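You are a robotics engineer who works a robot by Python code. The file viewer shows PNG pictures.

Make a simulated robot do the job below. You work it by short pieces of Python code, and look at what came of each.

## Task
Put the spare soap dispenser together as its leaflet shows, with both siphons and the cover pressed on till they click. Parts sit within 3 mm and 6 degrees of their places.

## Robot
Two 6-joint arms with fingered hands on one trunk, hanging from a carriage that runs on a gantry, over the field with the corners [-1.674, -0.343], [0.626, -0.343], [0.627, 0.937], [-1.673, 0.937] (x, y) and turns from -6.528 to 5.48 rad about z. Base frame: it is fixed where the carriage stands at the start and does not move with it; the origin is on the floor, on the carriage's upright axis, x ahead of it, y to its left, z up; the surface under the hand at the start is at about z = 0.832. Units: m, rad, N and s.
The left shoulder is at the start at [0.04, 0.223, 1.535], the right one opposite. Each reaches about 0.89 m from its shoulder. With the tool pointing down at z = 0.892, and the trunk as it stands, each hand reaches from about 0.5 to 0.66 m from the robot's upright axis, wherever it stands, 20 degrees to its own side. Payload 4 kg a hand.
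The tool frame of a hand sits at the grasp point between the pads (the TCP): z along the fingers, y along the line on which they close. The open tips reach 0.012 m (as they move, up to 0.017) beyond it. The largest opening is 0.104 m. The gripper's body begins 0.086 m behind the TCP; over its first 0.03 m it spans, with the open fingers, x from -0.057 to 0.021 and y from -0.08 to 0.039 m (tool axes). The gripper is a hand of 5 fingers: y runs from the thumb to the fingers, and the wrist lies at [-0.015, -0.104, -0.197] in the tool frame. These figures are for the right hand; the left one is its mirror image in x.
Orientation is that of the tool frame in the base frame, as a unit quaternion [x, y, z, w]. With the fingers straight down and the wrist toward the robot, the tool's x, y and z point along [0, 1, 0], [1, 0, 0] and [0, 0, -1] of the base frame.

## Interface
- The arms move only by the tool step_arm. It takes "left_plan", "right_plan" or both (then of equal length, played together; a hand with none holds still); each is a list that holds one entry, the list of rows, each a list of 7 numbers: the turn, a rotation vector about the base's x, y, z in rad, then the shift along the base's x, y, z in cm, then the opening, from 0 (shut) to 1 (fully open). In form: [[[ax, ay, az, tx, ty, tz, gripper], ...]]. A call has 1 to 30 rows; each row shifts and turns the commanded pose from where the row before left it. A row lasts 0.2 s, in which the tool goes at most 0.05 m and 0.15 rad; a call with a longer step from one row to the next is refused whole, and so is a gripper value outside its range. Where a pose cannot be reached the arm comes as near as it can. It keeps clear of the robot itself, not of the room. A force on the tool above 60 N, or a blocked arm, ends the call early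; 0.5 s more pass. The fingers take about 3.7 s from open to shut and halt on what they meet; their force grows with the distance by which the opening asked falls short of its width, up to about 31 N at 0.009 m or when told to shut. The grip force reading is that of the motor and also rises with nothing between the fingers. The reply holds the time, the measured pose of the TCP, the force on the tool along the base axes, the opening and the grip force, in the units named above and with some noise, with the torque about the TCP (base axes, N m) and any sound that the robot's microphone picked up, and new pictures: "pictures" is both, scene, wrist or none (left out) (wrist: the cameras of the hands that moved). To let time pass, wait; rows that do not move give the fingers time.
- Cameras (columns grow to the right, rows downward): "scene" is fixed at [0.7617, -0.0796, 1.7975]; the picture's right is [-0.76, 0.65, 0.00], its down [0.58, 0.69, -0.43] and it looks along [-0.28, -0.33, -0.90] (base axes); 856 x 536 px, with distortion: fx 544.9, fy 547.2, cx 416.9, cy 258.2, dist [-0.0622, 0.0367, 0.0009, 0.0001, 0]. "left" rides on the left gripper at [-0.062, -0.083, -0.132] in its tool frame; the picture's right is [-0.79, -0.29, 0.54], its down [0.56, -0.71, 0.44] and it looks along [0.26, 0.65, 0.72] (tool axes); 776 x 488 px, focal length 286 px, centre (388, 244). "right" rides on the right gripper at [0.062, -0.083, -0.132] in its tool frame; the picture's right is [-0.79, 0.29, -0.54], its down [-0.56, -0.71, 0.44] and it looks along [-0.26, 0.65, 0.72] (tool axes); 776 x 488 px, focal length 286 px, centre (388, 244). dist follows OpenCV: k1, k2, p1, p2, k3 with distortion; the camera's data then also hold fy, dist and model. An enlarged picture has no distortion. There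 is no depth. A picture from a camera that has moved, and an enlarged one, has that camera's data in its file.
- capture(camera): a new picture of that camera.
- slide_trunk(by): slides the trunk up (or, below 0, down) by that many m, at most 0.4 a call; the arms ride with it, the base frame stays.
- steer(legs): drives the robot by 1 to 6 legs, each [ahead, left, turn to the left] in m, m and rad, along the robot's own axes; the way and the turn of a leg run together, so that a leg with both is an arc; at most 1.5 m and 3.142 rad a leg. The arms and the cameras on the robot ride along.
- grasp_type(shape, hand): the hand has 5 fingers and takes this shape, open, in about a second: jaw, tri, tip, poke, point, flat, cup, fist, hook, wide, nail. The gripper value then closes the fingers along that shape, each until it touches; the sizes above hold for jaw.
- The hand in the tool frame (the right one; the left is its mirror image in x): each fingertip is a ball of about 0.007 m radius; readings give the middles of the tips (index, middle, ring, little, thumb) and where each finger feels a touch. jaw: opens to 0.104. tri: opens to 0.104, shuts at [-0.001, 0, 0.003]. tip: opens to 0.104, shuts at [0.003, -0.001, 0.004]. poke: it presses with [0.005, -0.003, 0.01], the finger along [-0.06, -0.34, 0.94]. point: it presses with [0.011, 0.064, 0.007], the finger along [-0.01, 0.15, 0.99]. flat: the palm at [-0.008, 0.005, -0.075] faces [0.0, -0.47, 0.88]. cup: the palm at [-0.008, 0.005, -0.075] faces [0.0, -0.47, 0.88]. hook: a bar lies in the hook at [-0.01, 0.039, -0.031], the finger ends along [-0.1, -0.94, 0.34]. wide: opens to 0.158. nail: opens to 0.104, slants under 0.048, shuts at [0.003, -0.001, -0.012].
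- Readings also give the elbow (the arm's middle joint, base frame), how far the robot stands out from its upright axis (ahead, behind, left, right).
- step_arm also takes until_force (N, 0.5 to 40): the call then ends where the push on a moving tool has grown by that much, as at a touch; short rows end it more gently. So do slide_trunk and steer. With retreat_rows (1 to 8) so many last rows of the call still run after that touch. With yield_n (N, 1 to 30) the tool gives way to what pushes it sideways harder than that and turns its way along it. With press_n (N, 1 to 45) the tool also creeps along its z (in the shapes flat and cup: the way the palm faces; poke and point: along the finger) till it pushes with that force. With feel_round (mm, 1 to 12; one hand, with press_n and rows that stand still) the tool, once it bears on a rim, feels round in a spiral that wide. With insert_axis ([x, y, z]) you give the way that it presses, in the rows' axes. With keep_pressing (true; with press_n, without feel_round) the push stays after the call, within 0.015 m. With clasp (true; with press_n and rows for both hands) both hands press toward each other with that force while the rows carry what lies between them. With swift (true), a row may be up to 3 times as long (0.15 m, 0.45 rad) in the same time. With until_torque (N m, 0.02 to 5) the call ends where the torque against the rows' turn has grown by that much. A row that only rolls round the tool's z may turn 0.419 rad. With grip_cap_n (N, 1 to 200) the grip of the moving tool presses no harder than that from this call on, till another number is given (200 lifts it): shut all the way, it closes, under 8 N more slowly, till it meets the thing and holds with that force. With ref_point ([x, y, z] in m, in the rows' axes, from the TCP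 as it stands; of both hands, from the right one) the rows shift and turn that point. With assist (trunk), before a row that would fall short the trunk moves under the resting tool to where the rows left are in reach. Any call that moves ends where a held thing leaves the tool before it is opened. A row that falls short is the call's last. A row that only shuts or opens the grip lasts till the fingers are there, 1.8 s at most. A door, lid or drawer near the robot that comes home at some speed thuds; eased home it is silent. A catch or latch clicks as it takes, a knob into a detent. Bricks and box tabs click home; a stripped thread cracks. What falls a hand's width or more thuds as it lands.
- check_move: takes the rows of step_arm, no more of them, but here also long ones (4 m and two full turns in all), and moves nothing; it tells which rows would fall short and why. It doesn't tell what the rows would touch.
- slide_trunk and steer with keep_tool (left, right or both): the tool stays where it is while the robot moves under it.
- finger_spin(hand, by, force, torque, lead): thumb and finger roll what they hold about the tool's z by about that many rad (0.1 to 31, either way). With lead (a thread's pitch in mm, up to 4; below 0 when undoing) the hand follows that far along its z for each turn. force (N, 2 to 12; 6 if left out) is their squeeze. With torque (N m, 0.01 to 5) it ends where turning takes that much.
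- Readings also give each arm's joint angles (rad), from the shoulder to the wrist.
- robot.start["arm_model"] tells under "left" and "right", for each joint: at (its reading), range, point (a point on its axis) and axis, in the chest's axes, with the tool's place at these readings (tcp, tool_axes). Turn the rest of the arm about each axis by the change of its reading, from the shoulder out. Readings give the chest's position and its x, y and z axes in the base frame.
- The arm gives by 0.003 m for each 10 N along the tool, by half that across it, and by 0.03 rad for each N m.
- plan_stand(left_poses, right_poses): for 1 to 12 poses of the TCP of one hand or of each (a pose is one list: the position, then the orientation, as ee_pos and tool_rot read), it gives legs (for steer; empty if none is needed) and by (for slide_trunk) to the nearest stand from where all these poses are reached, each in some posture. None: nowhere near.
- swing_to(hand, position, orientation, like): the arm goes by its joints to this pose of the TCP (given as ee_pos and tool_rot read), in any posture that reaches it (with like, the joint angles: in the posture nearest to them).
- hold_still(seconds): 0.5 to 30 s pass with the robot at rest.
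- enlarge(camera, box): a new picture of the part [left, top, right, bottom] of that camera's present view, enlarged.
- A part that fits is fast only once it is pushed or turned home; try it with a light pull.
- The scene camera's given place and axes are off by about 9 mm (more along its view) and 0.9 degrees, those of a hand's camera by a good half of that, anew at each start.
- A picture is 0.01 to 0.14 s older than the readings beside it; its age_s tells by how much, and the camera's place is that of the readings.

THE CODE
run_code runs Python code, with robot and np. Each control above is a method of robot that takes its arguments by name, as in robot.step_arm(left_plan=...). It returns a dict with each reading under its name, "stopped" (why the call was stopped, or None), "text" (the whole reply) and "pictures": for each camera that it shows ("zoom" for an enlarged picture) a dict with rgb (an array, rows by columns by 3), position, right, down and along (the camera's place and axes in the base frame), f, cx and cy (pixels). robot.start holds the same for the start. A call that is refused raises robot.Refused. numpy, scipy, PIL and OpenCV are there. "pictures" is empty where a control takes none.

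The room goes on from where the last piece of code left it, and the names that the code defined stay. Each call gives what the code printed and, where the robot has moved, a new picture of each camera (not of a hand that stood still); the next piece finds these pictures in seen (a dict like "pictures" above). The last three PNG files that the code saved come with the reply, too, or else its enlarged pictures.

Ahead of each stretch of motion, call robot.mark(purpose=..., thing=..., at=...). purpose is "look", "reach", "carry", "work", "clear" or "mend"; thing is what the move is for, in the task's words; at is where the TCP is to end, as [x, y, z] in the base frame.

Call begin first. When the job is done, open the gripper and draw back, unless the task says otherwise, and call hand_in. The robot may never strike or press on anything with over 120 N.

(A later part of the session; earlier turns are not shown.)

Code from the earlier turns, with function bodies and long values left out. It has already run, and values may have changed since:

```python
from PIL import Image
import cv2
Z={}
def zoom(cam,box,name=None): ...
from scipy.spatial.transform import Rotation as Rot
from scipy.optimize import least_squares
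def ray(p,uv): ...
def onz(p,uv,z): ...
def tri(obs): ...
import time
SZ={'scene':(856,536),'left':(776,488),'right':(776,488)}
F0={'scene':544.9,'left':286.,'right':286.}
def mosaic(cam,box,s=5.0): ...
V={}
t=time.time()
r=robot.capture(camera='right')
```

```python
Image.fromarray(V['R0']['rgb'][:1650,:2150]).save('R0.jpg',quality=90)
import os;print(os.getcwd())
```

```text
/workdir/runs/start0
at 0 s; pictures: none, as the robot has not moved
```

View /workdir/runs/start0/R0.jpg

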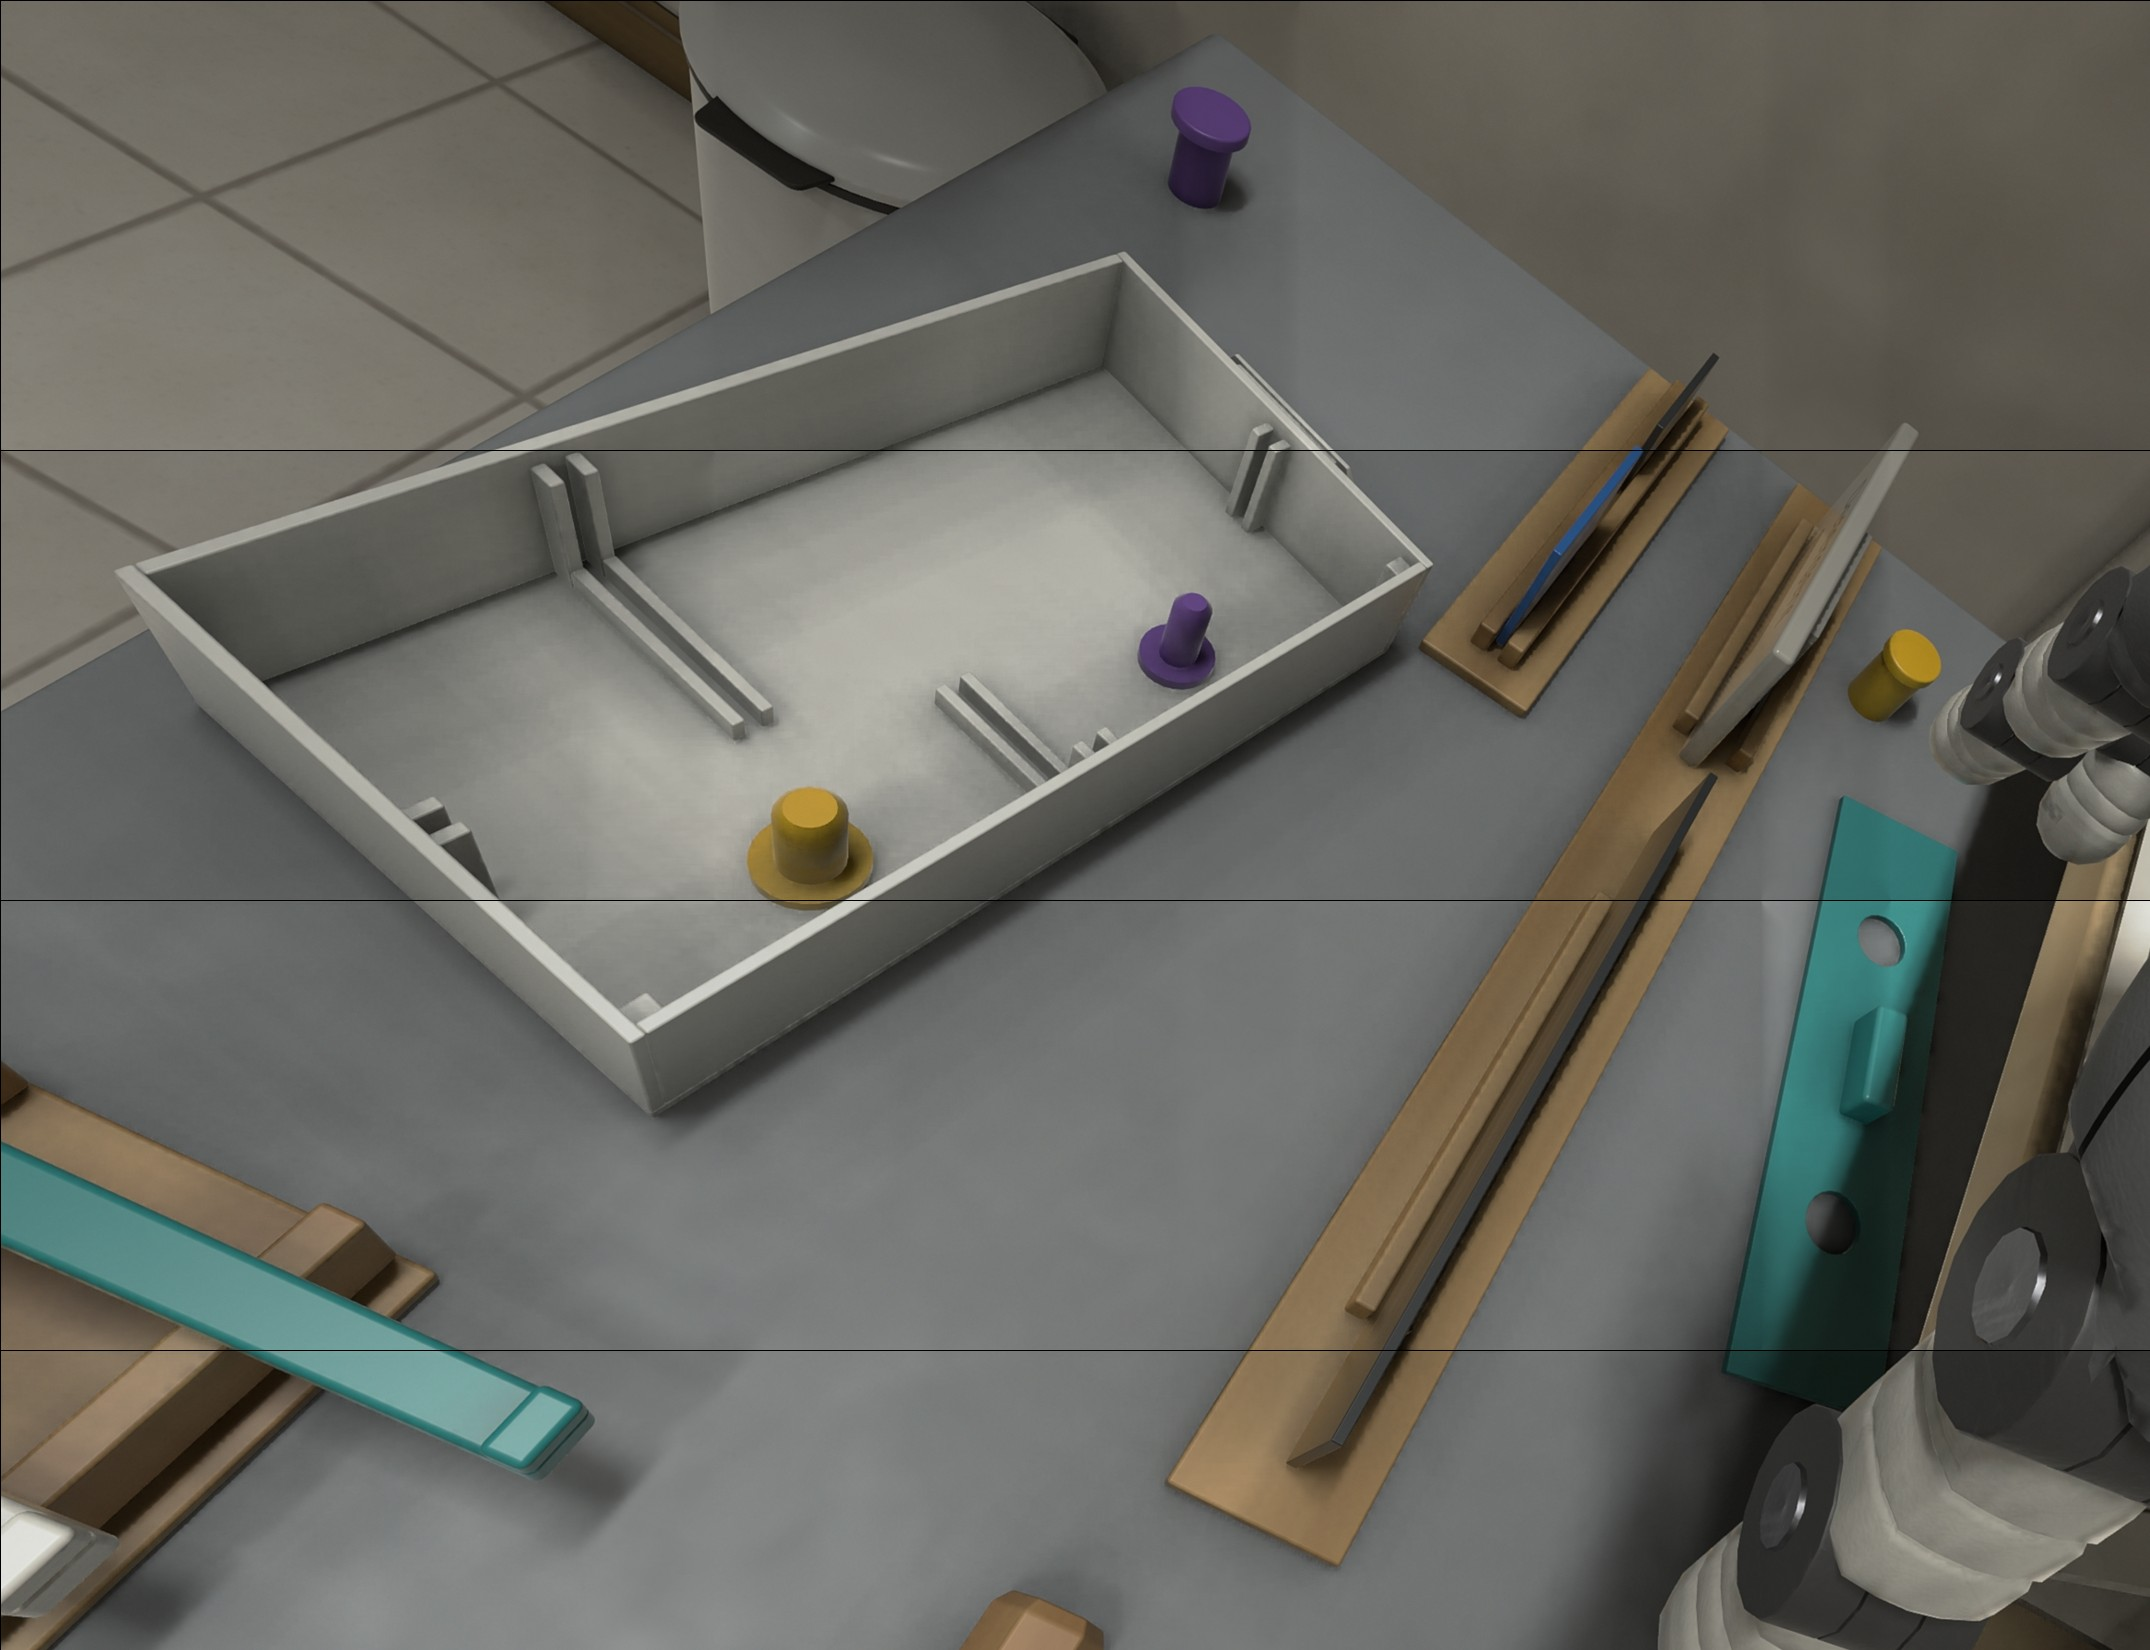

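```python
def camR(p): 
    R=np.stack([p['right'],p['down'],p['along']],1);u,s,vt=np.linalg.svd(R);return u@vt
CAL={'scene':np.zeros(6),'left':np.zeros(6),'right':np.zeros(6)}
def pose(p,cal=None,dv=None):
    c=(cal or CAL)[p['cam']];R=camR(p);o=p['position']+R@c[3:];R=R@Rot.from_rotvec(c[:3]).as_matrix()
    if dv is None: dv=p.get('dv')
    if dv is not None:
        o=o+dv[3:];R=Rot.from_rotvec(dv[:3]).as_matrix()@R
    return R,o
def proj(p,X,Ro=None):
    R,o=Ro or pose(p);Y=(np.asarray(X)-o)@R
    return np.stack([Y[...,0]/Y[...,2]*p['f']+p['cx'],Y[...,1]/Y[...,2]*p['f']+p['cy']],-1)
def ray(p,uv):
    R,o=pose(p);d=R@np.array([(uv[0]-p['cx'])/p['f'],(uv[1]-p['cy'])/p['f'],1]);return o,d/np.linalg.norm(d)
OBS={
'A':dict(S0=(868,749),R0=(1432,565)),'B':dict(S0=(1440,475),R0=(635,1043)),'C':dict(S0=(1648,786),R0=(116,571)),'D':dict(S0=(1054,1090),R0=(1124,252),L0=(1405,1286)),
'yp':dict(S0=(1335,632),R0=(810,807)),'pp':dict(S0=(1059,766),R0=(1192,602)),
'ps':dict(S0=(898,1362),R0=(1211,114),L0=(919,961)),'ys':dict(S0=(314,648),R0=(1914,656)),
's2a':dict(S0=(831,791),R0=(1421,643)),'s2b':dict(S0=(758,710),R0=(1525,712)),'s2c':dict(S0=(415,1134),R0=(1649,368),L0=(1364,438)),'s2d':dict(S0=(342,1046),R0=(1728,429)),
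's1a':dict(S0=(1187,242),R0=(1168,1481)),'s1b':dict(S0=(1105,164),R0=(1339,1564)),'s1c':dict(S0=(277,962),R0=(1797,485),L0=(1700,224)),'s1d':dict(S0=(199,866),R0=(1882,545)),
'ld0':dict(S0=(1133,159),R0=(1337,1443)),'ld1':dict(S0=(678,511),R0=(1714,775)),
'bl0':dict(S0=(762,718),R0=(1558,553)),'bl1':dict(S0=(619,834),R0=(1638,448)),
'dk1':dict(S0=(410,1020),R0=(1716,355),L0=(1555,283)),'dk0':dict(S0=(540,916),R0=(1659,428),L0=(1845,408)),
'cva':dict(S0=(435,574),R0=(1844,796)),'cvb':dict(S0=(327,492),R0=(1958,851)),'cvc':dict(S0=(803,166),R0=(1727,1372)),'h1':dict(S0=(476,426),R0=(1882,940)),'h0':dict(S0=(661,225),R0=(1833,1222)),
'pn1':dict(S0=(262,810),R0=(1911,427)),'pn0':dict(S0=(602,551),R0=(1782,657)),
}
BOT={'D':dict(S0=(1042,1124),L0=(1377,1324)),'B':dict(R0=(652,1114)),'C':dict(R0=(196,706)),'A':dict(S0=(864,795))}
TIPS=[('L0','left',0,(325,725)),('L0','left',1,(240,792)),('R0','right',0,(1979,735)),('R0','right',1,(2087,814))]
def tipw(st,h,i): return np.array(st[h+'_ee_pos'])+Rot.from_quat(st[h+'_tool_rot']).apply(st[h+'_fingertips'][i])
for v,h,i,uv in TIPS: print(v,proj(V[v],tipw(robot.start,h,i)),uv)
P={}
def ba(verbose=True):
    names=list(OBS);views=sorted({v for n in OBS for v in OBS[n]});hv=[v for v in views if V[v]['cam']!='scene']
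    x0=np.concatenate([CAL['scene'],CAL['left'],CAL['right'],[0.832]]+[np.zeros(6) for v in hv]+[tri([(V[v],uv) for v,uv in OBS[n].items()])[0] for n in names])
    def un(x):
        cal={'scene':x[:6],'left':x[6:12],'right':x[12:18]};dv={v:x[19+6*i:25+6*i] for i,v in enumerate(hv)};k=19+6*len(hv)
        return cal,x[18],dv,{n:x[k+3*i:k+3*i+3] for i,n in enumerate(names)}
    def res(x,rep=False):
        cal,zt,dv,Pn=un(x);Ro={v:pose(V[v],cal,dv.get(v,np.zeros(6))) for v in views};r=[]
        for n in names:
            for v,uv in OBS[n].items():
                e=proj(V[v],Pn[n],Ro[v])-uv;r+=list(e/1.5)
                if rep and np.abs(e).max()>3: print('res',n,v,e)
        for n in BOT:
            for v,uv in BOT[n].items(): r+=list((proj(V[v],np.r_[Pn[n][:2],zt],Ro[v])-uv)/2)
        for v,h,i,uv in TIPS:
            e=proj(V[v],tipw(robot.start,h,i),Ro[v])-uv;r+=list(e/10)
            if rep: print('tip',v,e)
        for g in (['A','B','C','D'],['s1a','s1b','s1c','s1d','s2a','s2b','s2c','s2d'],['ld0','ld1'],['cva','cvb','cvc','h0','h1']):
            z=np.array([Pn[n][2] for n in g]);r+=list((z-z.mean())/0.0002)
        r.append((zt-0.832)/0.003)
        for c,(a,b) in dict(scene=(0.010,0.007),left=(0.006,0.0035),right=(0.006,0.0035)).items(): r+=list(cal[c][:3]/a)+list(cal[c][3:]/b)
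        for v in hv: r+=list(dv[v][:3]/0.001)+list(dv[v][3:]/0.0004)
        return np.array(r)
    s=least_squares(res,x0,x_scale=0.001,loss='soft_l1',f_scale=2);res(s.x,verbose)
    cal,zt,dv,Pn=un(s.x);CAL.update(cal);P.update(Pn);P['zt']=zt
    for v in hv: V[v]['dv']=dv[v]
    sd=np.sqrt(np.diag(np.linalg.inv(s.jac.T@s.jac)))
    print('cost',s.cost,'zt',zt,sd[18]);print(cal);print('sd',sd[:18],sd[-3:])
    if verbose:
        for v in hv: print(v,dv[v])
ba()
for n in P: print(n,P[n])
```

```text
L0 [359.047  745.7414] (325, 725)
L0 [265.7497 809.8077] (240, 792)
R0 [1959.4434  736.1749] (1979, 735)
R0 [2067.5702  816.2035] (2087, 814)
tip L0 [3.1926 6.3243]
tip L0 [-3.1881  3.2597]
tip R0 [0.539  4.7632]
tip R0 [-2.2708  4.4029]
cost 23.325548628584976 zt 0.8241703540765232 0.0030962753816768007
{'scene': array([ 0.008 , -0.0125,  0.0053,  0.0062, -0.0008,  0.0049]), 'left': array([ 0.001 ,  0.0069,  0.0014,  0.004 ,  0.0029, -0.0026]), 'right': array([ 0.0061, -0.0058, -0.0024, -0.0018,  0.0011, -0.0048])}
sd [0.0031 0.0035 0.0034 0.0036 0.0034 0.0045 0.0039 0.0042 0.0032 0.0014 0.0013 0.0027 0.0032 0.0029 0.0031 0.0012 0.0012 0.0025] [0.0024 0.0012 0.0026]
L0 [-0.0001  0.0001 -0.0001 -0.0001 -0.     -0.    ]
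R0 [ 0.0001 -0.      0.0002 -0.      0.      0.    ]
A [ 0.5172 -0.3011  0.8718]
B [ 0.3067 -0.2486  0.8718]
C [ 0.3363 -0.1289  0.8719]
D [ 0.5474 -0.1812  0.8718]
yp [ 0.3681 -0.2335  0.8578]
pp [ 0.4698 -0.2588  0.8572]
ps [ 0.6353 -0.1537  0.856 ]
ys [ 0.6304 -0.4525  0.855 ]
s2a [ 0.5249 -0.3084  0.8275]
s2b [ 0.525  -0.3469  0.8275]
s2c [ 0.7028 -0.3087  0.8275]
s2d [ 0.7033 -0.3471  0.8275]
s1a [ 0.2871 -0.3819  0.8275]
s1b [ 0.2871 -0.4256  0.8275]
s1c [ 0.7026 -0.3831  0.8275]
s1d [ 0.7033 -0.4264  0.8276]
ld0 [ 0.3001 -0.4039  0.8739]
ld1 [ 0.5106 -0.4046  0.8739]
bl0 [ 0.5394 -0.328   0.8839]
bl1 [ 0.5989 -0.3278  0.884 ]
dk1 [ 0.6844 -0.3282  0.868 ]
dk0 [ 0.6325 -0.3281  0.8676]
cva [ 0.5775 -0.4589  0.8257]
cvb [ 0.5875 -0.5091  0.8257]
cvc [ 0.3713 -0.4995  0.8257]
h1 [ 0.5313 -0.4944  0.8257]
h0 [ 0.4281 -0.5145  0.8257]
pn1 [ 0.6813 -0.4016  0.9001]
pn0 [ 0.5449 -0.401   0.8989]
zt 0.8241703540765232
at 0 s; pictures: none, as the robot has not moved
```

```python
def plane(p,a,b):
    o,d1=ray(p,a);_,d2=ray(p,b);n=np.cross(d1,d2);n/=np.linalg.norm(n);return n,n@o
def line2(pl1,pl2,x):
    A=np.array([pl1[0],pl2[0],[1,0,0]]);return np.linalg.solve(A,[pl1[1],pl2[1],x])
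for x in (0.4,0.6):
    print('ledge outer',line2(plane(V['S0'],(5,598),(826,3)),plane(V['R0'],(2070,865),(1920,1340)),x),'inner',line2(plane(V['S0'],(5,550),(765,3)),plane(V['R0'],(2143,835),(2075,1090)),x))
sp=dict(robot.start['pictures']['scene']);sp['cam']='scene'
def und(uv):
    K=np.array([[544.9,0,416.9],[0,547.2,258.2],[0,0,1]]);q=cv2.undistortPoints(np.array([[uv]],float),K,sp['dist'])[0,0];return (q[0]*544.9+416.9,q[1]*544.9+258.2)
rp=dict(robot.start['pictures']['right']);rp['cam']='right'
print('wall corner',onz(sp,und((205,462)),0),onz(sp,und((252,534)),0),onz(sp,und((325,372)),0))
print('leaflet top-left',tri([(sp,und((169,109))),(rp,(744,36))]))
print('leaflet bottom-left',tri([(sp,und((287,285))),(rp,(469,122))]))
print('table',onz(sp,und((430,486)),0.825),onz(sp,und((838,108)),0.825),onz(sp,und((256,266)),0.825))
print('other things',onz(sp,und((722,50)),0.95),onz(sp,und((556,240)),0.86),onz(sp,und((610,297)),0.86))
AM=robot.start['arm_model']
def fk(h,q):
    m=AM[h];R=np.eye(3);t=np.zeros(3);pts=[]
    for i in range(7):
        p=np.array(m['point'][i]);a=np.array(m['axis'][i]);pts.append(R@p+t)
        if np.linalg.norm(a)<0.5: continue
        Ri=Rot.from_rotvec(a/np.linalg.norm(a)*(q[i]-m['at'][i])).as_matrix()
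        t=t+R@(p-Ri@p);R=R@Ri
    return R@np.array(m['tcp'])+t,R@np.array(m['tool_axes']).T,np.array(pts)
IDX=[0,1,3,4,5,6]
def ik(h,pos,Rm,stand,q0=None,n=12):
    Rb=Rot.from_euler('z',stand[2]).as_matrix();pc=Rb.T@(np.array(pos)-[stand[0],stand[1],stand[3]]);Rc=Rb.T@Rm
    rg=np.array(AM[h]['range'])[IDX];rs=np.random.RandomState(0);out=[]
    def f(x):
        q=np.zeros(7);q[IDX]=x;p,R,_=fk(h,q);return np.r_[p-pc,0.2*Rot.from_matrix(R@Rc.T).as_rotvec()]
    for k in range(1 if q0 is not None else n):
        x0=np.clip(np.array(q0)[IDX],rg[:,0]+1e-3,rg[:,1]-1e-3) if q0 is not None else rs.uniform(rg[:,0],rg[:,1])
        s=least_squares(f,x0,bounds=(rg[:,0],rg[:,1]),max_nfev=60)
        if s.cost<1e-8:
            q=np.zeros(7);q[IDX]=s.x
            if not any(np.abs(q-o).max()<0.02 for o in out): out.append(q)
    return out
def Rdown(yawdeg):
    # tool y points along heading yaw
    a=np.radians(yawdeg);y=np.array([np.cos(a),np.sin(a),0]);z=np.array([0,0,-1.]);return np.stack([np.cross(y,z),y,z],1)
for h in ('left','right'):
    print(h,fk(h,np.zeros(7)))
```

```text
ledge outer [ 0.4    -0.4461  1.0354] inner [ 0.4    -0.4486  1.0542]
ledge outer [ 0.6    -0.4322  1.0657] inner [ 0.6    -0.4499  1.0533]
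wall corner [ 1.1763 -0.6522  0.    ] [ 1.174  -0.3843  0.    ] [ 0.7148 -0.6377  0.    ]
leaflet top-left (array([ 0.7021, -0.6041,  1.3025]), [0.9, 0.9])
leaflet bottom-left (array([ 0.704 , -0.4556,  1.0441]), [0.0, 0.0])
table [ 0.7142 -0.1129  0.825 ] [-0.5305 -0.1028  0.825 ] [ 0.7131 -0.6403  0.825 ]
other things [-0.3193 -0.3482  0.95  ] [ 0.2415 -0.2861  0.86  ] [ 0.2522 -0.1392  0.86  ]
left (array([ 0.0048,  0.2706, -0.8734]), array([[-0.    ,  0.7986, -0.6018],
       [ 1.    ,  0.    ,  0.    ],
       [ 0.0001, -0.6018, -0.7986]]), array([[ 0.04  ,  0.1524,  0.    ],
       [ 0.04  ,  0.223 ,  0.    ],
       [ 0.04  ,  0.223 , -0.1032],
       [ 0.0703,  0.223 , -0.3441],
       [ 0.04  ,  0.2231, -0.443 ],
       [ 0.0399,  0.2857, -0.653 ],
       [ 0.04  ,  0.2856, -0.708 ]]))
right (array([ 0.0047, -0.2706, -0.8735]), array([[-0.0001,  0.7986, -0.6019],
       [ 1.    ,  0.0001,  0.    ],
       [ 0.0001, -0.6019, -0.7986]]), array([[ 0.04  , -0.1523,  0.    ],
       [ 0.04  , -0.223 ,  0.    ],
       [ 0.04  , -0.223 , -0.1032],
       [ 0.0702, -0.223 , -0.3441],
       [ 0.04  , -0.2231, -0.443 ],
       [ 0.04  , -0.2856, -0.653 ],
       [ 0.04  , -0.2856, -0.7081]]))
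at 0 s; pictures: none, as the robot has not moved
```

```python
def zoom(cam,box,name=None,gamma=1.0):
    p=robot.enlarge(camera=cam,box=[int(b) for b in box])['pictures']['zoom'];p['cam']=cam
    if name:
        Z[name]=p;Image.fromarray((255*(p['rgb']/255.)**gamma).astype(np.uint8)).save(name+'.png')
    return p
zoom('scene',[200,185,380,320],'e1',0.7)
zoom('right',[420,90,540,190],'e2',0.7)
zoom('right',[300,300,660,488],'e3',0.7)
```

```text
at 0 s; pictures: e1.png, e2.png, e3.png
```

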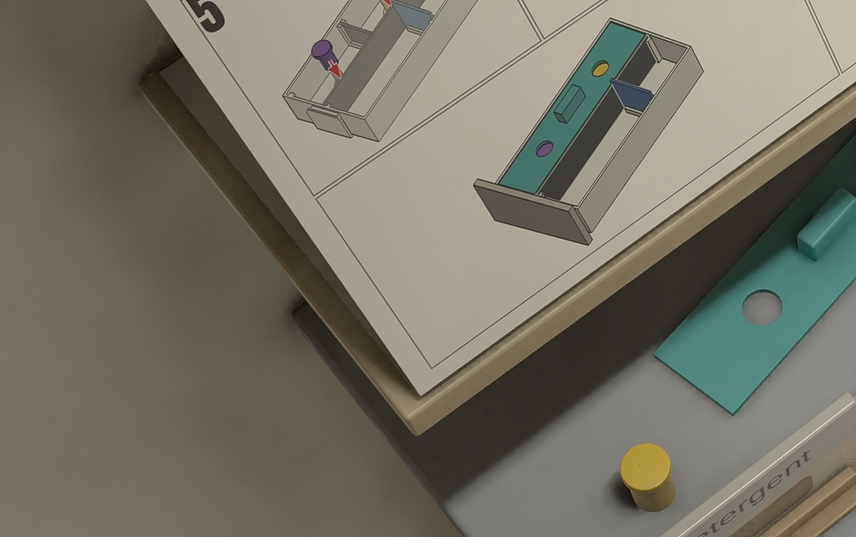

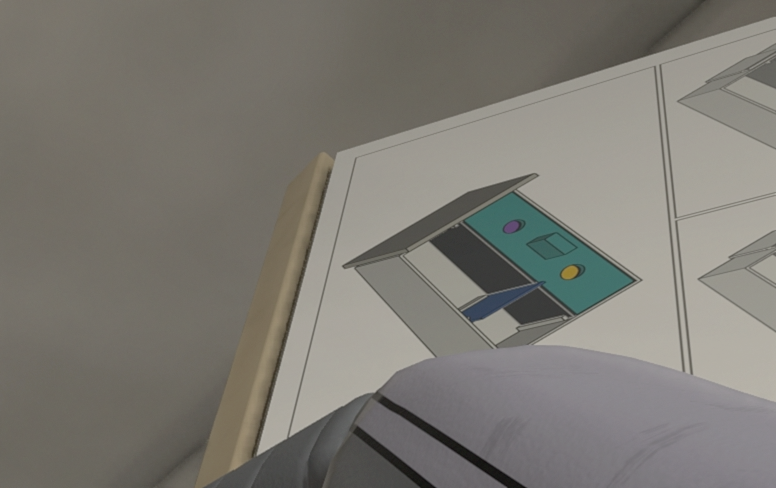

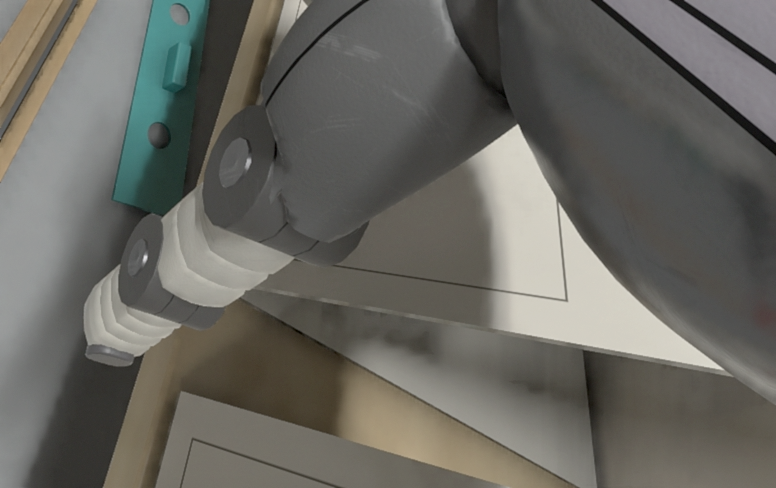

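```python
print('shelf top corner',tri([(Z['e1'],(412,417)),(Z['e2'],(323,152))]))
print('shelf bottom corner',tri([(Z['e1'],(417,436)),(Z['e2'],(287,187))]))
def Rtool(yaw,tilt=0):
    # tilt>0: wrist leans further to the thumb side
    R=Rdown(yaw);return R@Rot.from_euler('x',-tilt,degrees=True).as_matrix()
print(Rtool(-90,10)@np.array([0.015,-0.104,-0.197]))
POS=[('ld',(0.405,-0.404,0.862),-90,0),('ldp',(0.427,-0.215,0.862),-104,0),('ldp+',(0.427,-0.215,0.94),-104,0),('dk',(0.658,-0.328,0.857),-90,0),('dkp',(0.419,-0.246,0.86),-194,0),('blp',(0.40,-0.175,0.87),-194,0),('ys',(0.63,-0.4525,0.845),-100,0),('ysp',(0.368,-0.2335,0.855),-194,0),('ps',(0.635,-0.154,0.85),-194,0),('cv',(0.48,-0.5045,0.835),-79,9),('pn',(0.613,-0.402,0.888),-90,0),('pnp',(0.54,-0.243,0.94),-194,0)]
rg=np.array(AM['left']['range'])
for stand in [(0.3,0.15,-np.pi/2,1.535),(0.4,0.15,-np.pi/2,1.45),(0.4,0.2,-np.pi/2,1.40)]:
    print(stand)
    for n,p,y,t in POS:
        s=ik('left',p,Rtool(y,t),stand,n=8)
        print(' ',n,[list(np.round(q[IDX],2)) for q in s] if 0 else ' | '.join(str(np.round(q[IDX],2)) for q in s))
```

```text
shelf top corner (array([ 0.7104, -0.4529,  1.0401]), [0.4, 0.4])
shelf bottom corner (array([ 0.7124, -0.4532,  1.0231]), [0.1, 0.1])
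[0.015  0.1366 0.1759]
(0.3, 0.15, -1.5707963267948966, 1.535)
  ld [ 0.38 -0.25  0.55 -0.73 -0.37  0.63]
  ldp [-0.24 -0.29  1.45 -0.08 -0.59 -0.35]
  ldp+ [-0.31 -0.38  1.76 -0.11 -0.83 -0.43]
  dk [ 0.11  0.17  1.08  0.28 -0.55 -0.15]
  dkp [ 0.26 -0.11  1.01  0.53 -1.44 -1.9 ] | [ 0.29  0.07  0.72 -2.42  1.3   0.99]
  blp [ 0.01 -0.17  1.35  0.45 -1.53 -1.86] | [ 0.03  0.05  1.1  -2.46  1.37  1.1 ]
  ys 
  ysp [ 0.24 -0.2   1.    0.44 -1.39 -1.87] | [ 0.26 -0.01  0.74 -2.49  1.25  1.04]
  ps [ 0.05  0.33  1.16  0.94 -1.51 -2.08] | [ 0.09  0.44  0.75 -2.07  1.38  0.71]
  cv 
  pn [ 0.3   0.08  0.95  0.13 -0.6  -0.08]
  pnp [ 0.16  0.15  1.4   0.78 -1.73 -1.79] | [ 0.19  0.32  1.06 -2.23  1.57  1.08]
(0.4, 0.15, -1.5707963267948966, 1.45)
  ld 
  ldp 
  ldp+ 
  dk [-0.01 -0.03  1.51 -0.03 -0.86  0.  ]
  dkp [ 0.2  -0.11  1.14 -2.62  1.5   1.28] | [ 0.18 -0.36  1.32  0.29 -1.63 -1.73]
  blp [-0.03 -0.18  1.43 -2.7   1.57  1.3 ]
  ys [ 0.42 -0.04  0.93  0.1  -0.71 -0.23]
  ysp [ 0.18 -0.21  1.12 -2.71  1.45  1.29]
  ps [-0.11  0.18  1.7   0.81 -1.71 -1.74] | [-0.08  0.37  1.35 -2.15  1.53  1.14]
  cv 
  pn [ 0.2  -0.13  1.34 -0.15 -0.9   0.04]
  pnp [ 0.14 -0.1   1.72  0.57 -1.96 -1.6 ]
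(0.4, 0.2, -1.5707963267948966, 1.4)
  ld 
  ldp 
  ldp+ 
  dk [ 0.13 -0.03  1.52 -0.03 -1.    0.  ]
  dkp [ 0.34 -0.11  1.11 -2.61  1.59  1.34] | [ 0.32 -0.35  1.3   0.31 -1.72 -1.65]
  blp [ 0.11 -0.18  1.44 -2.69  1.68  1.38]
  ys [ 0.57 -0.04  0.85  0.09 -0.78 -0.21]
  ysp [ 0.32 -0.21  1.1  -2.71  1.54  1.36]
  ps [ 0.02  0.19  1.72  0.84 -1.83 -1.64] | [ 0.05  0.38  1.37 -2.15  1.65  1.23]
  cv 
  pn [ 0.35 -0.13  1.3  -0.14 -1.    0.04]
  pnp [ 0.32  0.15  1.38 -2.35  1.84  1.43]
at 0 s; pictures: none, as the robot has not moved
```

```python
POS=[('ld',(0.405,-0.404,0.862),-90,0),('ldp',(0.427,-0.215,0.862),-104,0),('ldp+',(0.427,-0.215,0.94),-104,0),('dk',(0.658,-0.328,0.857),-90,0),('dkp',(0.419,-0.246,0.86),-194,0),('blp',(0.40,-0.175,0.93),-194,0),('ys',(0.63,-0.4525,0.845),-90,0),('ysp',(0.368,-0.2335,0.855),-194,0),('ps',(0.635,-0.154,0.85),-150,0),('cv',(0.48,-0.5045,0.835),-79,5),('pn',(0.613,-0.402,0.888),-90,0),('pnp',(0.54,-0.243,0.95),-194,0)]
seed=np.array([0.2,0.1,0,1.1,0.3,-0.9,-0.6])
res=[]
t=time.time()
for sx in (0.12,0.18,0.24):
  for sy in (0.08,0.13,0.18):
    for sz in (1.535,1.48,1.42):
        stand=(sx,sy,-np.pi/2,sz);Q=[]
        for n,p,y,tl in POS:
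            s=ik('left',p,Rtool(y,tl),stand,q0=seed if y>-140 else [0.2,0.1,0,1.1,0.6,-1.4,-1.9])
            if not s: break
            Q.append(s[0])
        else:
            Q=np.array(Q);print(np.round(stand,2),'q1min %.2f q3 %.2f..%.2f q5 %.2f..%.2f q6min %.2f'%(Q[:,1].min(),Q[:,3].min(),Q[:,3].max(),Q[:,5].min(),Q[:,5].max(),Q[:,6].min()), [len(ik('left',p,Rtool(-14),stand,q0=[0.2,0,0,1.1,-0.8,-1.0,1.5])) for p in [(0.419,-0.246,0.86),(0.419,-0.246,0.93),(0.368,-0.2335,0.86),(0.368,-0.2335,0.92),(0.47,-0.259,0.86)]])
print(time.time()-t)
```

```text
[ 0.12  0.08 -1.57  1.48] q1min 0.03 q3 0.61..2.12 q5 -1.68..-0.38 q6min -1.85 [1, 1, 1, 1, 1]
[ 0.12  0.08 -1.57  1.42] q1min 0.04 q3 1.04..2.30 q5 -1.78..-0.65 q6min -1.68 [1, 1, 1, 0, 1]
[ 0.12  0.13 -1.57  1.42] q1min 0.03 q3 0.68..2.22 q5 -1.81..-0.54 q6min -1.73 [1, 1, 1, 0, 1]
[ 0.18  0.08 -1.57  1.48] q1min -0.11 q3 0.74..2.14 q5 -1.79..-0.40 q6min -1.80 [1, 0, 0, 0, 1]
[ 0.18  0.08 -1.57  1.42] q1min -0.13 q3 1.11..2.33 q5 -1.88..-0.67 q6min -1.67 [1, 0, 0, 0, 1]
[ 0.18  0.13 -1.57  1.42] q1min -0.11 q3 0.81..2.24 q5 -1.93..-0.57 q6min -1.69 [1, 0, 0, 0, 1]
[ 0.24  0.08 -1.57  1.48] q1min -0.28 q3 0.73..2.13 q5 -1.87..-0.41 q6min -1.80 [0, 0, 0, 0, 1]
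2.8841705322265625
at 0 s; pictures: none, as the robot has not moved
```

```python
st0=(0,0,0,1.535)
qr=ik('left',(0.41,0.275,1.03),Rtool(0),st0,q0=seed)[0];print(qr)
q0=np.array(robot.start['left_joint angles'])
for a in np.linspace(0,1,7):
    p,R,pts=fk('left',q0+(qr-q0)*a);print(round(a,2),p+[0,0,1.535],R[:,2],R[:,1],pts[3]+[0,0,1.535])
def sim(legs):
    x=np.zeros(2);th=0;out=[]
    for l in legs:
        for k in range(40):
            th+=l[2]/80;x=x+np.array([[np.cos(th),-np.sin(th)],[np.sin(th),np.cos(th)]])@np.array(l[:2])/40;th+=l[2]/80;out.append((x[0],x[1],th))
    return np.array(out)
legs=[[0.09,0.18,-0.15],[0.0,0.0,-0.72],[0.095,0.0,-0.70]]
o=sim(legs)
for x,y,th in o[7::8]:
    Rm=np.array([[np.cos(th),-np.sin(th)],[np.sin(th),np.cos(th)]])
    print(np.round([x,y,np.degrees(th)],3),'rlittle',Rm@[0.38,-0.475]+[x,y],'rring',Rm@[0.383,-0.45]+[x,y],'left',Rm@[0.485,0.275]+[x,y])
b=onz(sp,und((699,90)),0.824);print('valve base',b,[onz(sp,und((724,50)),z) for z in (0.92,0.95,0.98)])
```

```text
[-0.2141  0.018   0.      1.9939  0.013  -1.134   0.0081]
0.0 [ 0.618  -0.0791  0.9818] [ 0.0008  0.0013 -1.    ] [1.     0.0001 0.0008] [0.3209 0.0941 1.3808]
0.17 [ 0.6917 -0.0427  0.9943] [ 0.3797 -0.1429 -0.914 ] [0.925  0.0719 0.3731] [0.2906 0.1157 1.3229]
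0.33 [ 0.7051 -0.004   1.0137] [ 0.5656 -0.2889 -0.7725] [0.8123 0.0331 0.5823] [0.2475 0.1379 1.2723]
0.5 [0.6668 0.0376 1.0161] [ 0.544  -0.3996 -0.7378] [ 0.7753 -0.097   0.6241] [0.1936 0.1604 1.232 ]
0.67 [0.5955 0.0955 1.0024] [ 0.3875 -0.3871 -0.8367] [ 0.8341 -0.2392  0.497 ] [0.1316 0.1832 1.2044]
0.83 [0.507  0.1782 0.9974] [ 0.1821 -0.2249 -0.9572] [ 0.9397 -0.2468  0.2367] [0.0648 0.2061 1.1909]
1.0 [0.41  0.275 1.03 ] [-0. -0. -1.] [ 1. -0. -0.] [-0.0035  0.2292  1.1924]
[ 0.019  0.036 -1.719] rlittle [ 0.3841 -0.4505] rring [ 0.3879 -0.4256] left [0.5116 0.2961]
[ 0.038  0.071 -3.438] rlittle [ 0.389  -0.4261] rring [ 0.3935 -0.4013] left [0.5388 0.3163]
[ 0.059  0.105 -5.157] rlittle [ 0.3946 -0.4018] rring [ 0.3998 -0.3772] left [0.5665 0.3357]
[ 0.08   0.139 -6.875] rlittle [ 0.4009 -0.3777] rring [ 0.4068 -0.3533] left [0.5949 0.3543]
[ 0.103  0.173 -8.594] rlittle [ 0.4079 -0.3539] rring [ 0.4146 -0.3296] left [0.6238 0.372 ]
[  0.103   0.173 -16.845] rlittle [ 0.3292 -0.3921] rring [ 0.3393 -0.3691] left [0.647  0.2952]
[  0.103   0.173 -25.096] rlittle [ 0.2458 -0.4187] rring [ 0.2591 -0.3974] left [0.659  0.2159]
[  0.103   0.173 -33.346] rlittle [ 0.1595 -0.4331] rring [ 0.1757 -0.4139] left [0.6595 0.1357]
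[  0.103   0.173 -41.597] rlittle [ 0.072  -0.4349] rring [ 0.0908 -0.4182] left [0.6484 0.0563]
[  0.103   0.173 -49.847] rlittle [-0.0149 -0.4241] rring [ 0.0062 -0.4103] left [ 0.6261 -0.0208]
[  0.114   0.157 -57.869] rlittle [-0.0858 -0.4172] rring [-0.063  -0.4064] left [ 0.6052 -0.1072]
[  0.123   0.141 -65.89 ] rlittle [-0.1551 -0.4004] rring [-0.131  -0.3929] left [ 0.5724 -0.1898]
[  0.13    0.123 -73.912] rlittle [-0.2213 -0.3741] rring [-0.1964 -0.37  ] left [ 0.5284 -0.2671]
[  0.134   0.104 -81.933] rlittle [-0.2832 -0.3388] rring [-0.258  -0.3382] left [ 0.4741 -0.3375]
[  0.135   0.085 -89.954] rlittle [-0.3396 -0.2952] rring [-0.3146 -0.2982] left [ 0.4105 -0.3996]
valve base [-0.3283 -0.3469  0.824 ] [array([-0.3609, -0.3549,  0.92  ]), array([-0.3226, -0.3454,  0.95  ]), array([-0.2843, -0.3359,  0.98  ])]
at 0 s; pictures: none, as the robot has not moved
```

```python
def brief(r,h='left'):
    global S
    S=r
    R=Rot.from_quat(r[h+'_tool_rot']).as_matrix()
    print('t',r.get('time_s'),'stop',r['stopped'],'pos',r[h+'_ee_pos'],'yaw %.2f'%np.degrees(np.arctan2(R[1,1],R[0,1])),'z',R[:,2],'F',r[h+'_force'],'T',r[h+'_torque'],'w',r[h+'_grip_width'],'ff',r[h+'_finger_force'])
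    known=set(robot.start.keys())
    for k in r:
        if k not in known: print('  ',k,r[k])
robot.mark(purpose='reach',thing='long divider',at=[0.405,-0.404,0.862])
r=robot.swing_to(hand='left',position=[0.41,0.275,1.03],orientation=list(Rot.from_matrix(Rtool(0)).as_quat()),like=list(qr))
brief(r);print(r['left_joint angles'])
if not r['stopped']:
    r=robot.steer(legs=legs);brief(r);print(r['text'])
```

```text
t 3.7 stop None pos [0.4104, 0.2747, 1.0294] yaw -0.00 z [-0.0042 -0.0042 -1.    ] F [-0.2, 0.8, -0.1] T [-0.01, 0.03, 0.02] w 0.1038 ff 0.1
[-0.213, 0.021, 0.0, 1.995, 0.019, -1.14, 0.01]
t 9.1 stop None pos [0.4188, -0.3236, 1.03] yaw -89.08 z [-0.004  0.004 -1.   ] F [0.0, 0.0, 0.5] T [-0.02, 0.01, 0.02] w 0.1038 ff 0.0
time_s: 9.1
left_ee_pos: [0.4188, -0.3236, 1.03]
left_tool_rot: [1.0, 0.008, -0.002, -0.002]
left_force: [0.0, 0.0, 0.5]
left_torque: [-0.02, 0.01, 0.02]
left_grip_width: 0.1038
left_finger_force: 0.0
left_shape: jaw
left_fingertips: [[-0.0115, 0.0575, 0.0035], [0.01, 0.0592, 0.0043], [0.0304, 0.0595, -0.0001], [0.0559, 0.0551, -0.0178], [-0.0004, -0.059, 0.0011]]
left_joint angles: [-0.211, 0.021, 0.0, 1.995, 0.019, -1.14, 0.009]
left_elbow: [0.3686, 0.088, 1.1897]
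right_ee_pos: [-0.2689, -0.24, 1.0837]
right_tool_rot: [1.0, 0.008, 0.0, 0.0]
right_force: [-0.3, 0.5, 0.4]
right_torque: [-0.03, 0.0, -0.01]
right_grip_width: 0.1037
right_finger_force: 0.0
right_shape: jaw
right_fingertips: [[0.0106, 0.0577, 0.0027], [-0.0101, 0.0592, 0.0042], [-0.031, 0.0587, -0.0003], [-0.0548, 0.0549, -0.0182], [-0.0001, -0.0587, 0.0021]]
right_joint angles: [-0.85, 1.086, 0.0, 2.18, 0.112, -0.648, 0.995]
right_elbow: [-0.3911, 0.1357, 1.407]
trunk travel left (down, up): [-0.788, 0.012]
robot x, y, heading: [0.136, 0.0821, -1.553]
stands out: [0.486, 0.135, 0.337, 0.608]
chest position: [0.138, 0.0822, 1.5336]
chest axes: [[0.0156, -0.9999, 0.0], [0.9999, 0.0156, 0.0001], [-0.0001, 0.0, 1.0]]
at 9 s; pictures: scene, right, left
```

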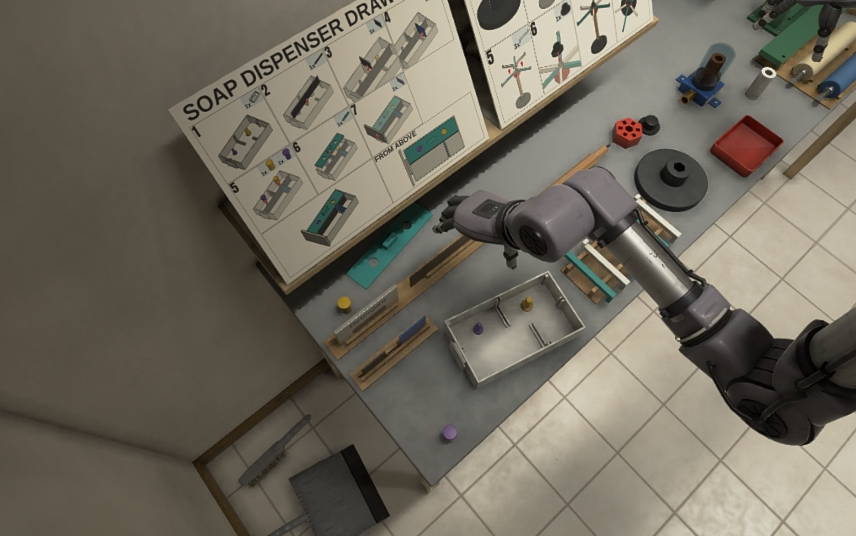

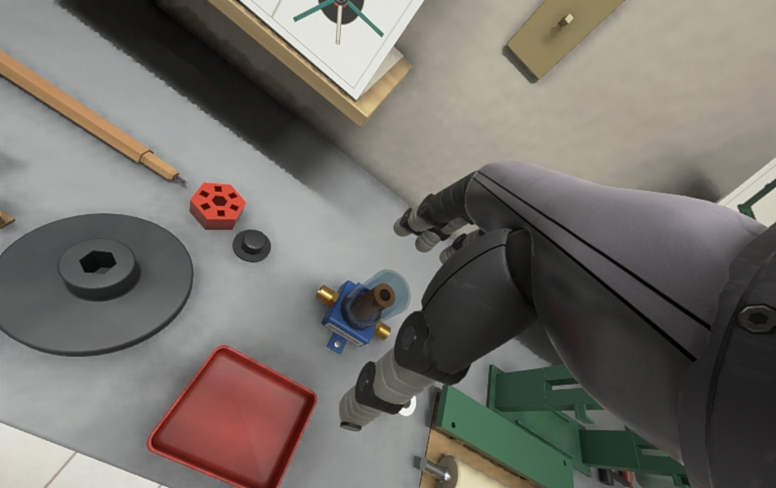

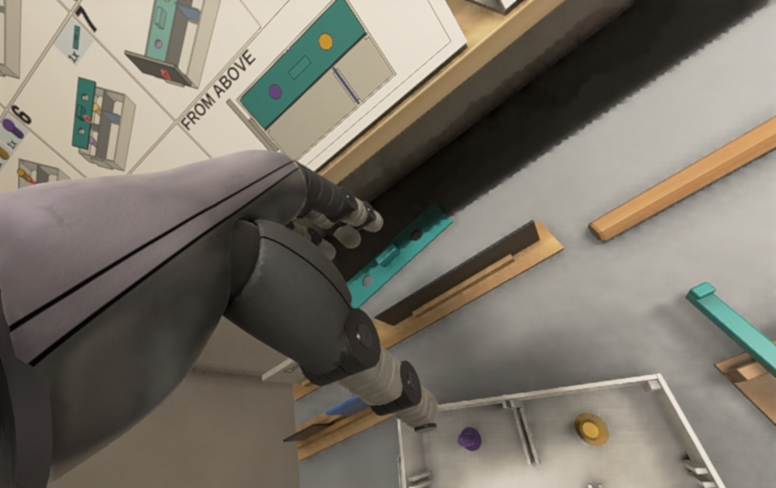

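```python
def mosaic(cam,box,s=5.0):
    W,H=SZ[cam]
    tw,th=W/s/1.12,H/s/1.12
    nx=max(1,int(np.ceil((box[2]-box[0])/tw)));ny=max(1,int(np.ceil((box[3]-box[1])/th)))
    xs=np.linspace(box[0],box[2],nx+1);ys=np.linspace(box[1],box[3],ny+1)
    T=[]
    for i in range(nx):
        for j in range(ny):
            T.append(robot.enlarge(camera=cam,box=[max(0,int(xs[i])-2),max(0,int(ys[j])-2),min(W,int(xs[i+1])+3),min(H,int(ys[j+1])+3)])['pictures']['zoom'])
    f=F0[cam]*s
    x0=min((0-t['cx'])/t['f'] for t in T);x1=max((t['rgb'].shape[1]-t['cx'])/t['f'] for t in T)
    y0=min((0-t['cy'])/t['f'] for t in T);y1=max((t['rgb'].shape[0]-t['cy'])/t['f'] for t in T)
    cx,cy=-x0*f,-y0*f;w,h=int((x1-x0)*f),int((y1-y0)*f)
    acc=np.zeros((h,w,3),np.float32);wt=np.zeros((h,w),np.float32)
    for t in T:
        k=f/t['f'];M=np.array([[k,0,cx-k*t['cx']],[0,k,cy-k*t['cy']]])
        hh,ww=t['rgb'].shape[:2]
        m=np.minimum(np.minimum(np.arange(ww),np.arange(ww)[::-1])[None,:],np.minimum(np.arange(hh),np.arange(hh)[::-1])[:,None]).clip(0.01,25).astype(np.float32)
        mw=cv2.warpAffine(m,M,(w,h))
        acc+=cv2.warpAffine(t['rgb'].astype(np.float32),M,(w,h),flags=cv2.INTER_CUBIC,borderMode=cv2.BORDER_REPLICATE)*mw[...,None];wt+=mw
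    img=(acc/np.maximum(wt,1e-6)[...,None]).clip(0,255).astype(np.uint8)
    p={k:np.mean([t[k] for t in T],0) for k in ['position','right','down','along']}
    p.update(rgb=img,f=f,cx=cx,cy=cy,cam=cam,n=len(T),S={k:v for k,v in S.items() if k!='pictures'})
    return p
def show(p,name,box=None,k=1.0,gamma=1.0,img=None):
    im=p['rgb'] if img is None else img
    if box is not None: im=im[max(0,int(box[1])):int(box[3]),max(0,int(box[0])):int(box[2])]
    if gamma!=1: im=(255*(im/255.)**gamma).astype(np.uint8)
    if k!=1: im=cv2.resize(im,None,fx=k,fy=k,interpolation=cv2.INTER_AREA if k<1 else cv2.INTER_CUBIC)
    Image.fromarray(im).save(name+'.png')
V['L1']=mosaic('left',[280,190,740,488],4)
V['S1']=mosaic('scene',[435,262,595,395],6)
show(V['L1'],'L1');
zoom('left',[200,0,420,170],'fa')
print(V['L1']['position'],seen['left']['position'],S['left_ee_pos']+Rot.from_quat(S['left_tool_rot']).apply([-0.062,-0.083,-0.132]))
print(V['L1']['along'],seen['left']['along'])
```

```text
[ 0.3574 -0.2407  1.1633] [ 0.3574 -0.2407  1.1633] [ 0.356  -0.2421  1.1626]
[ 0.265  -0.6415 -0.7199] [ 0.265  -0.6415 -0.7199]
at 9 s; pictures: L1.png, fa.png
```

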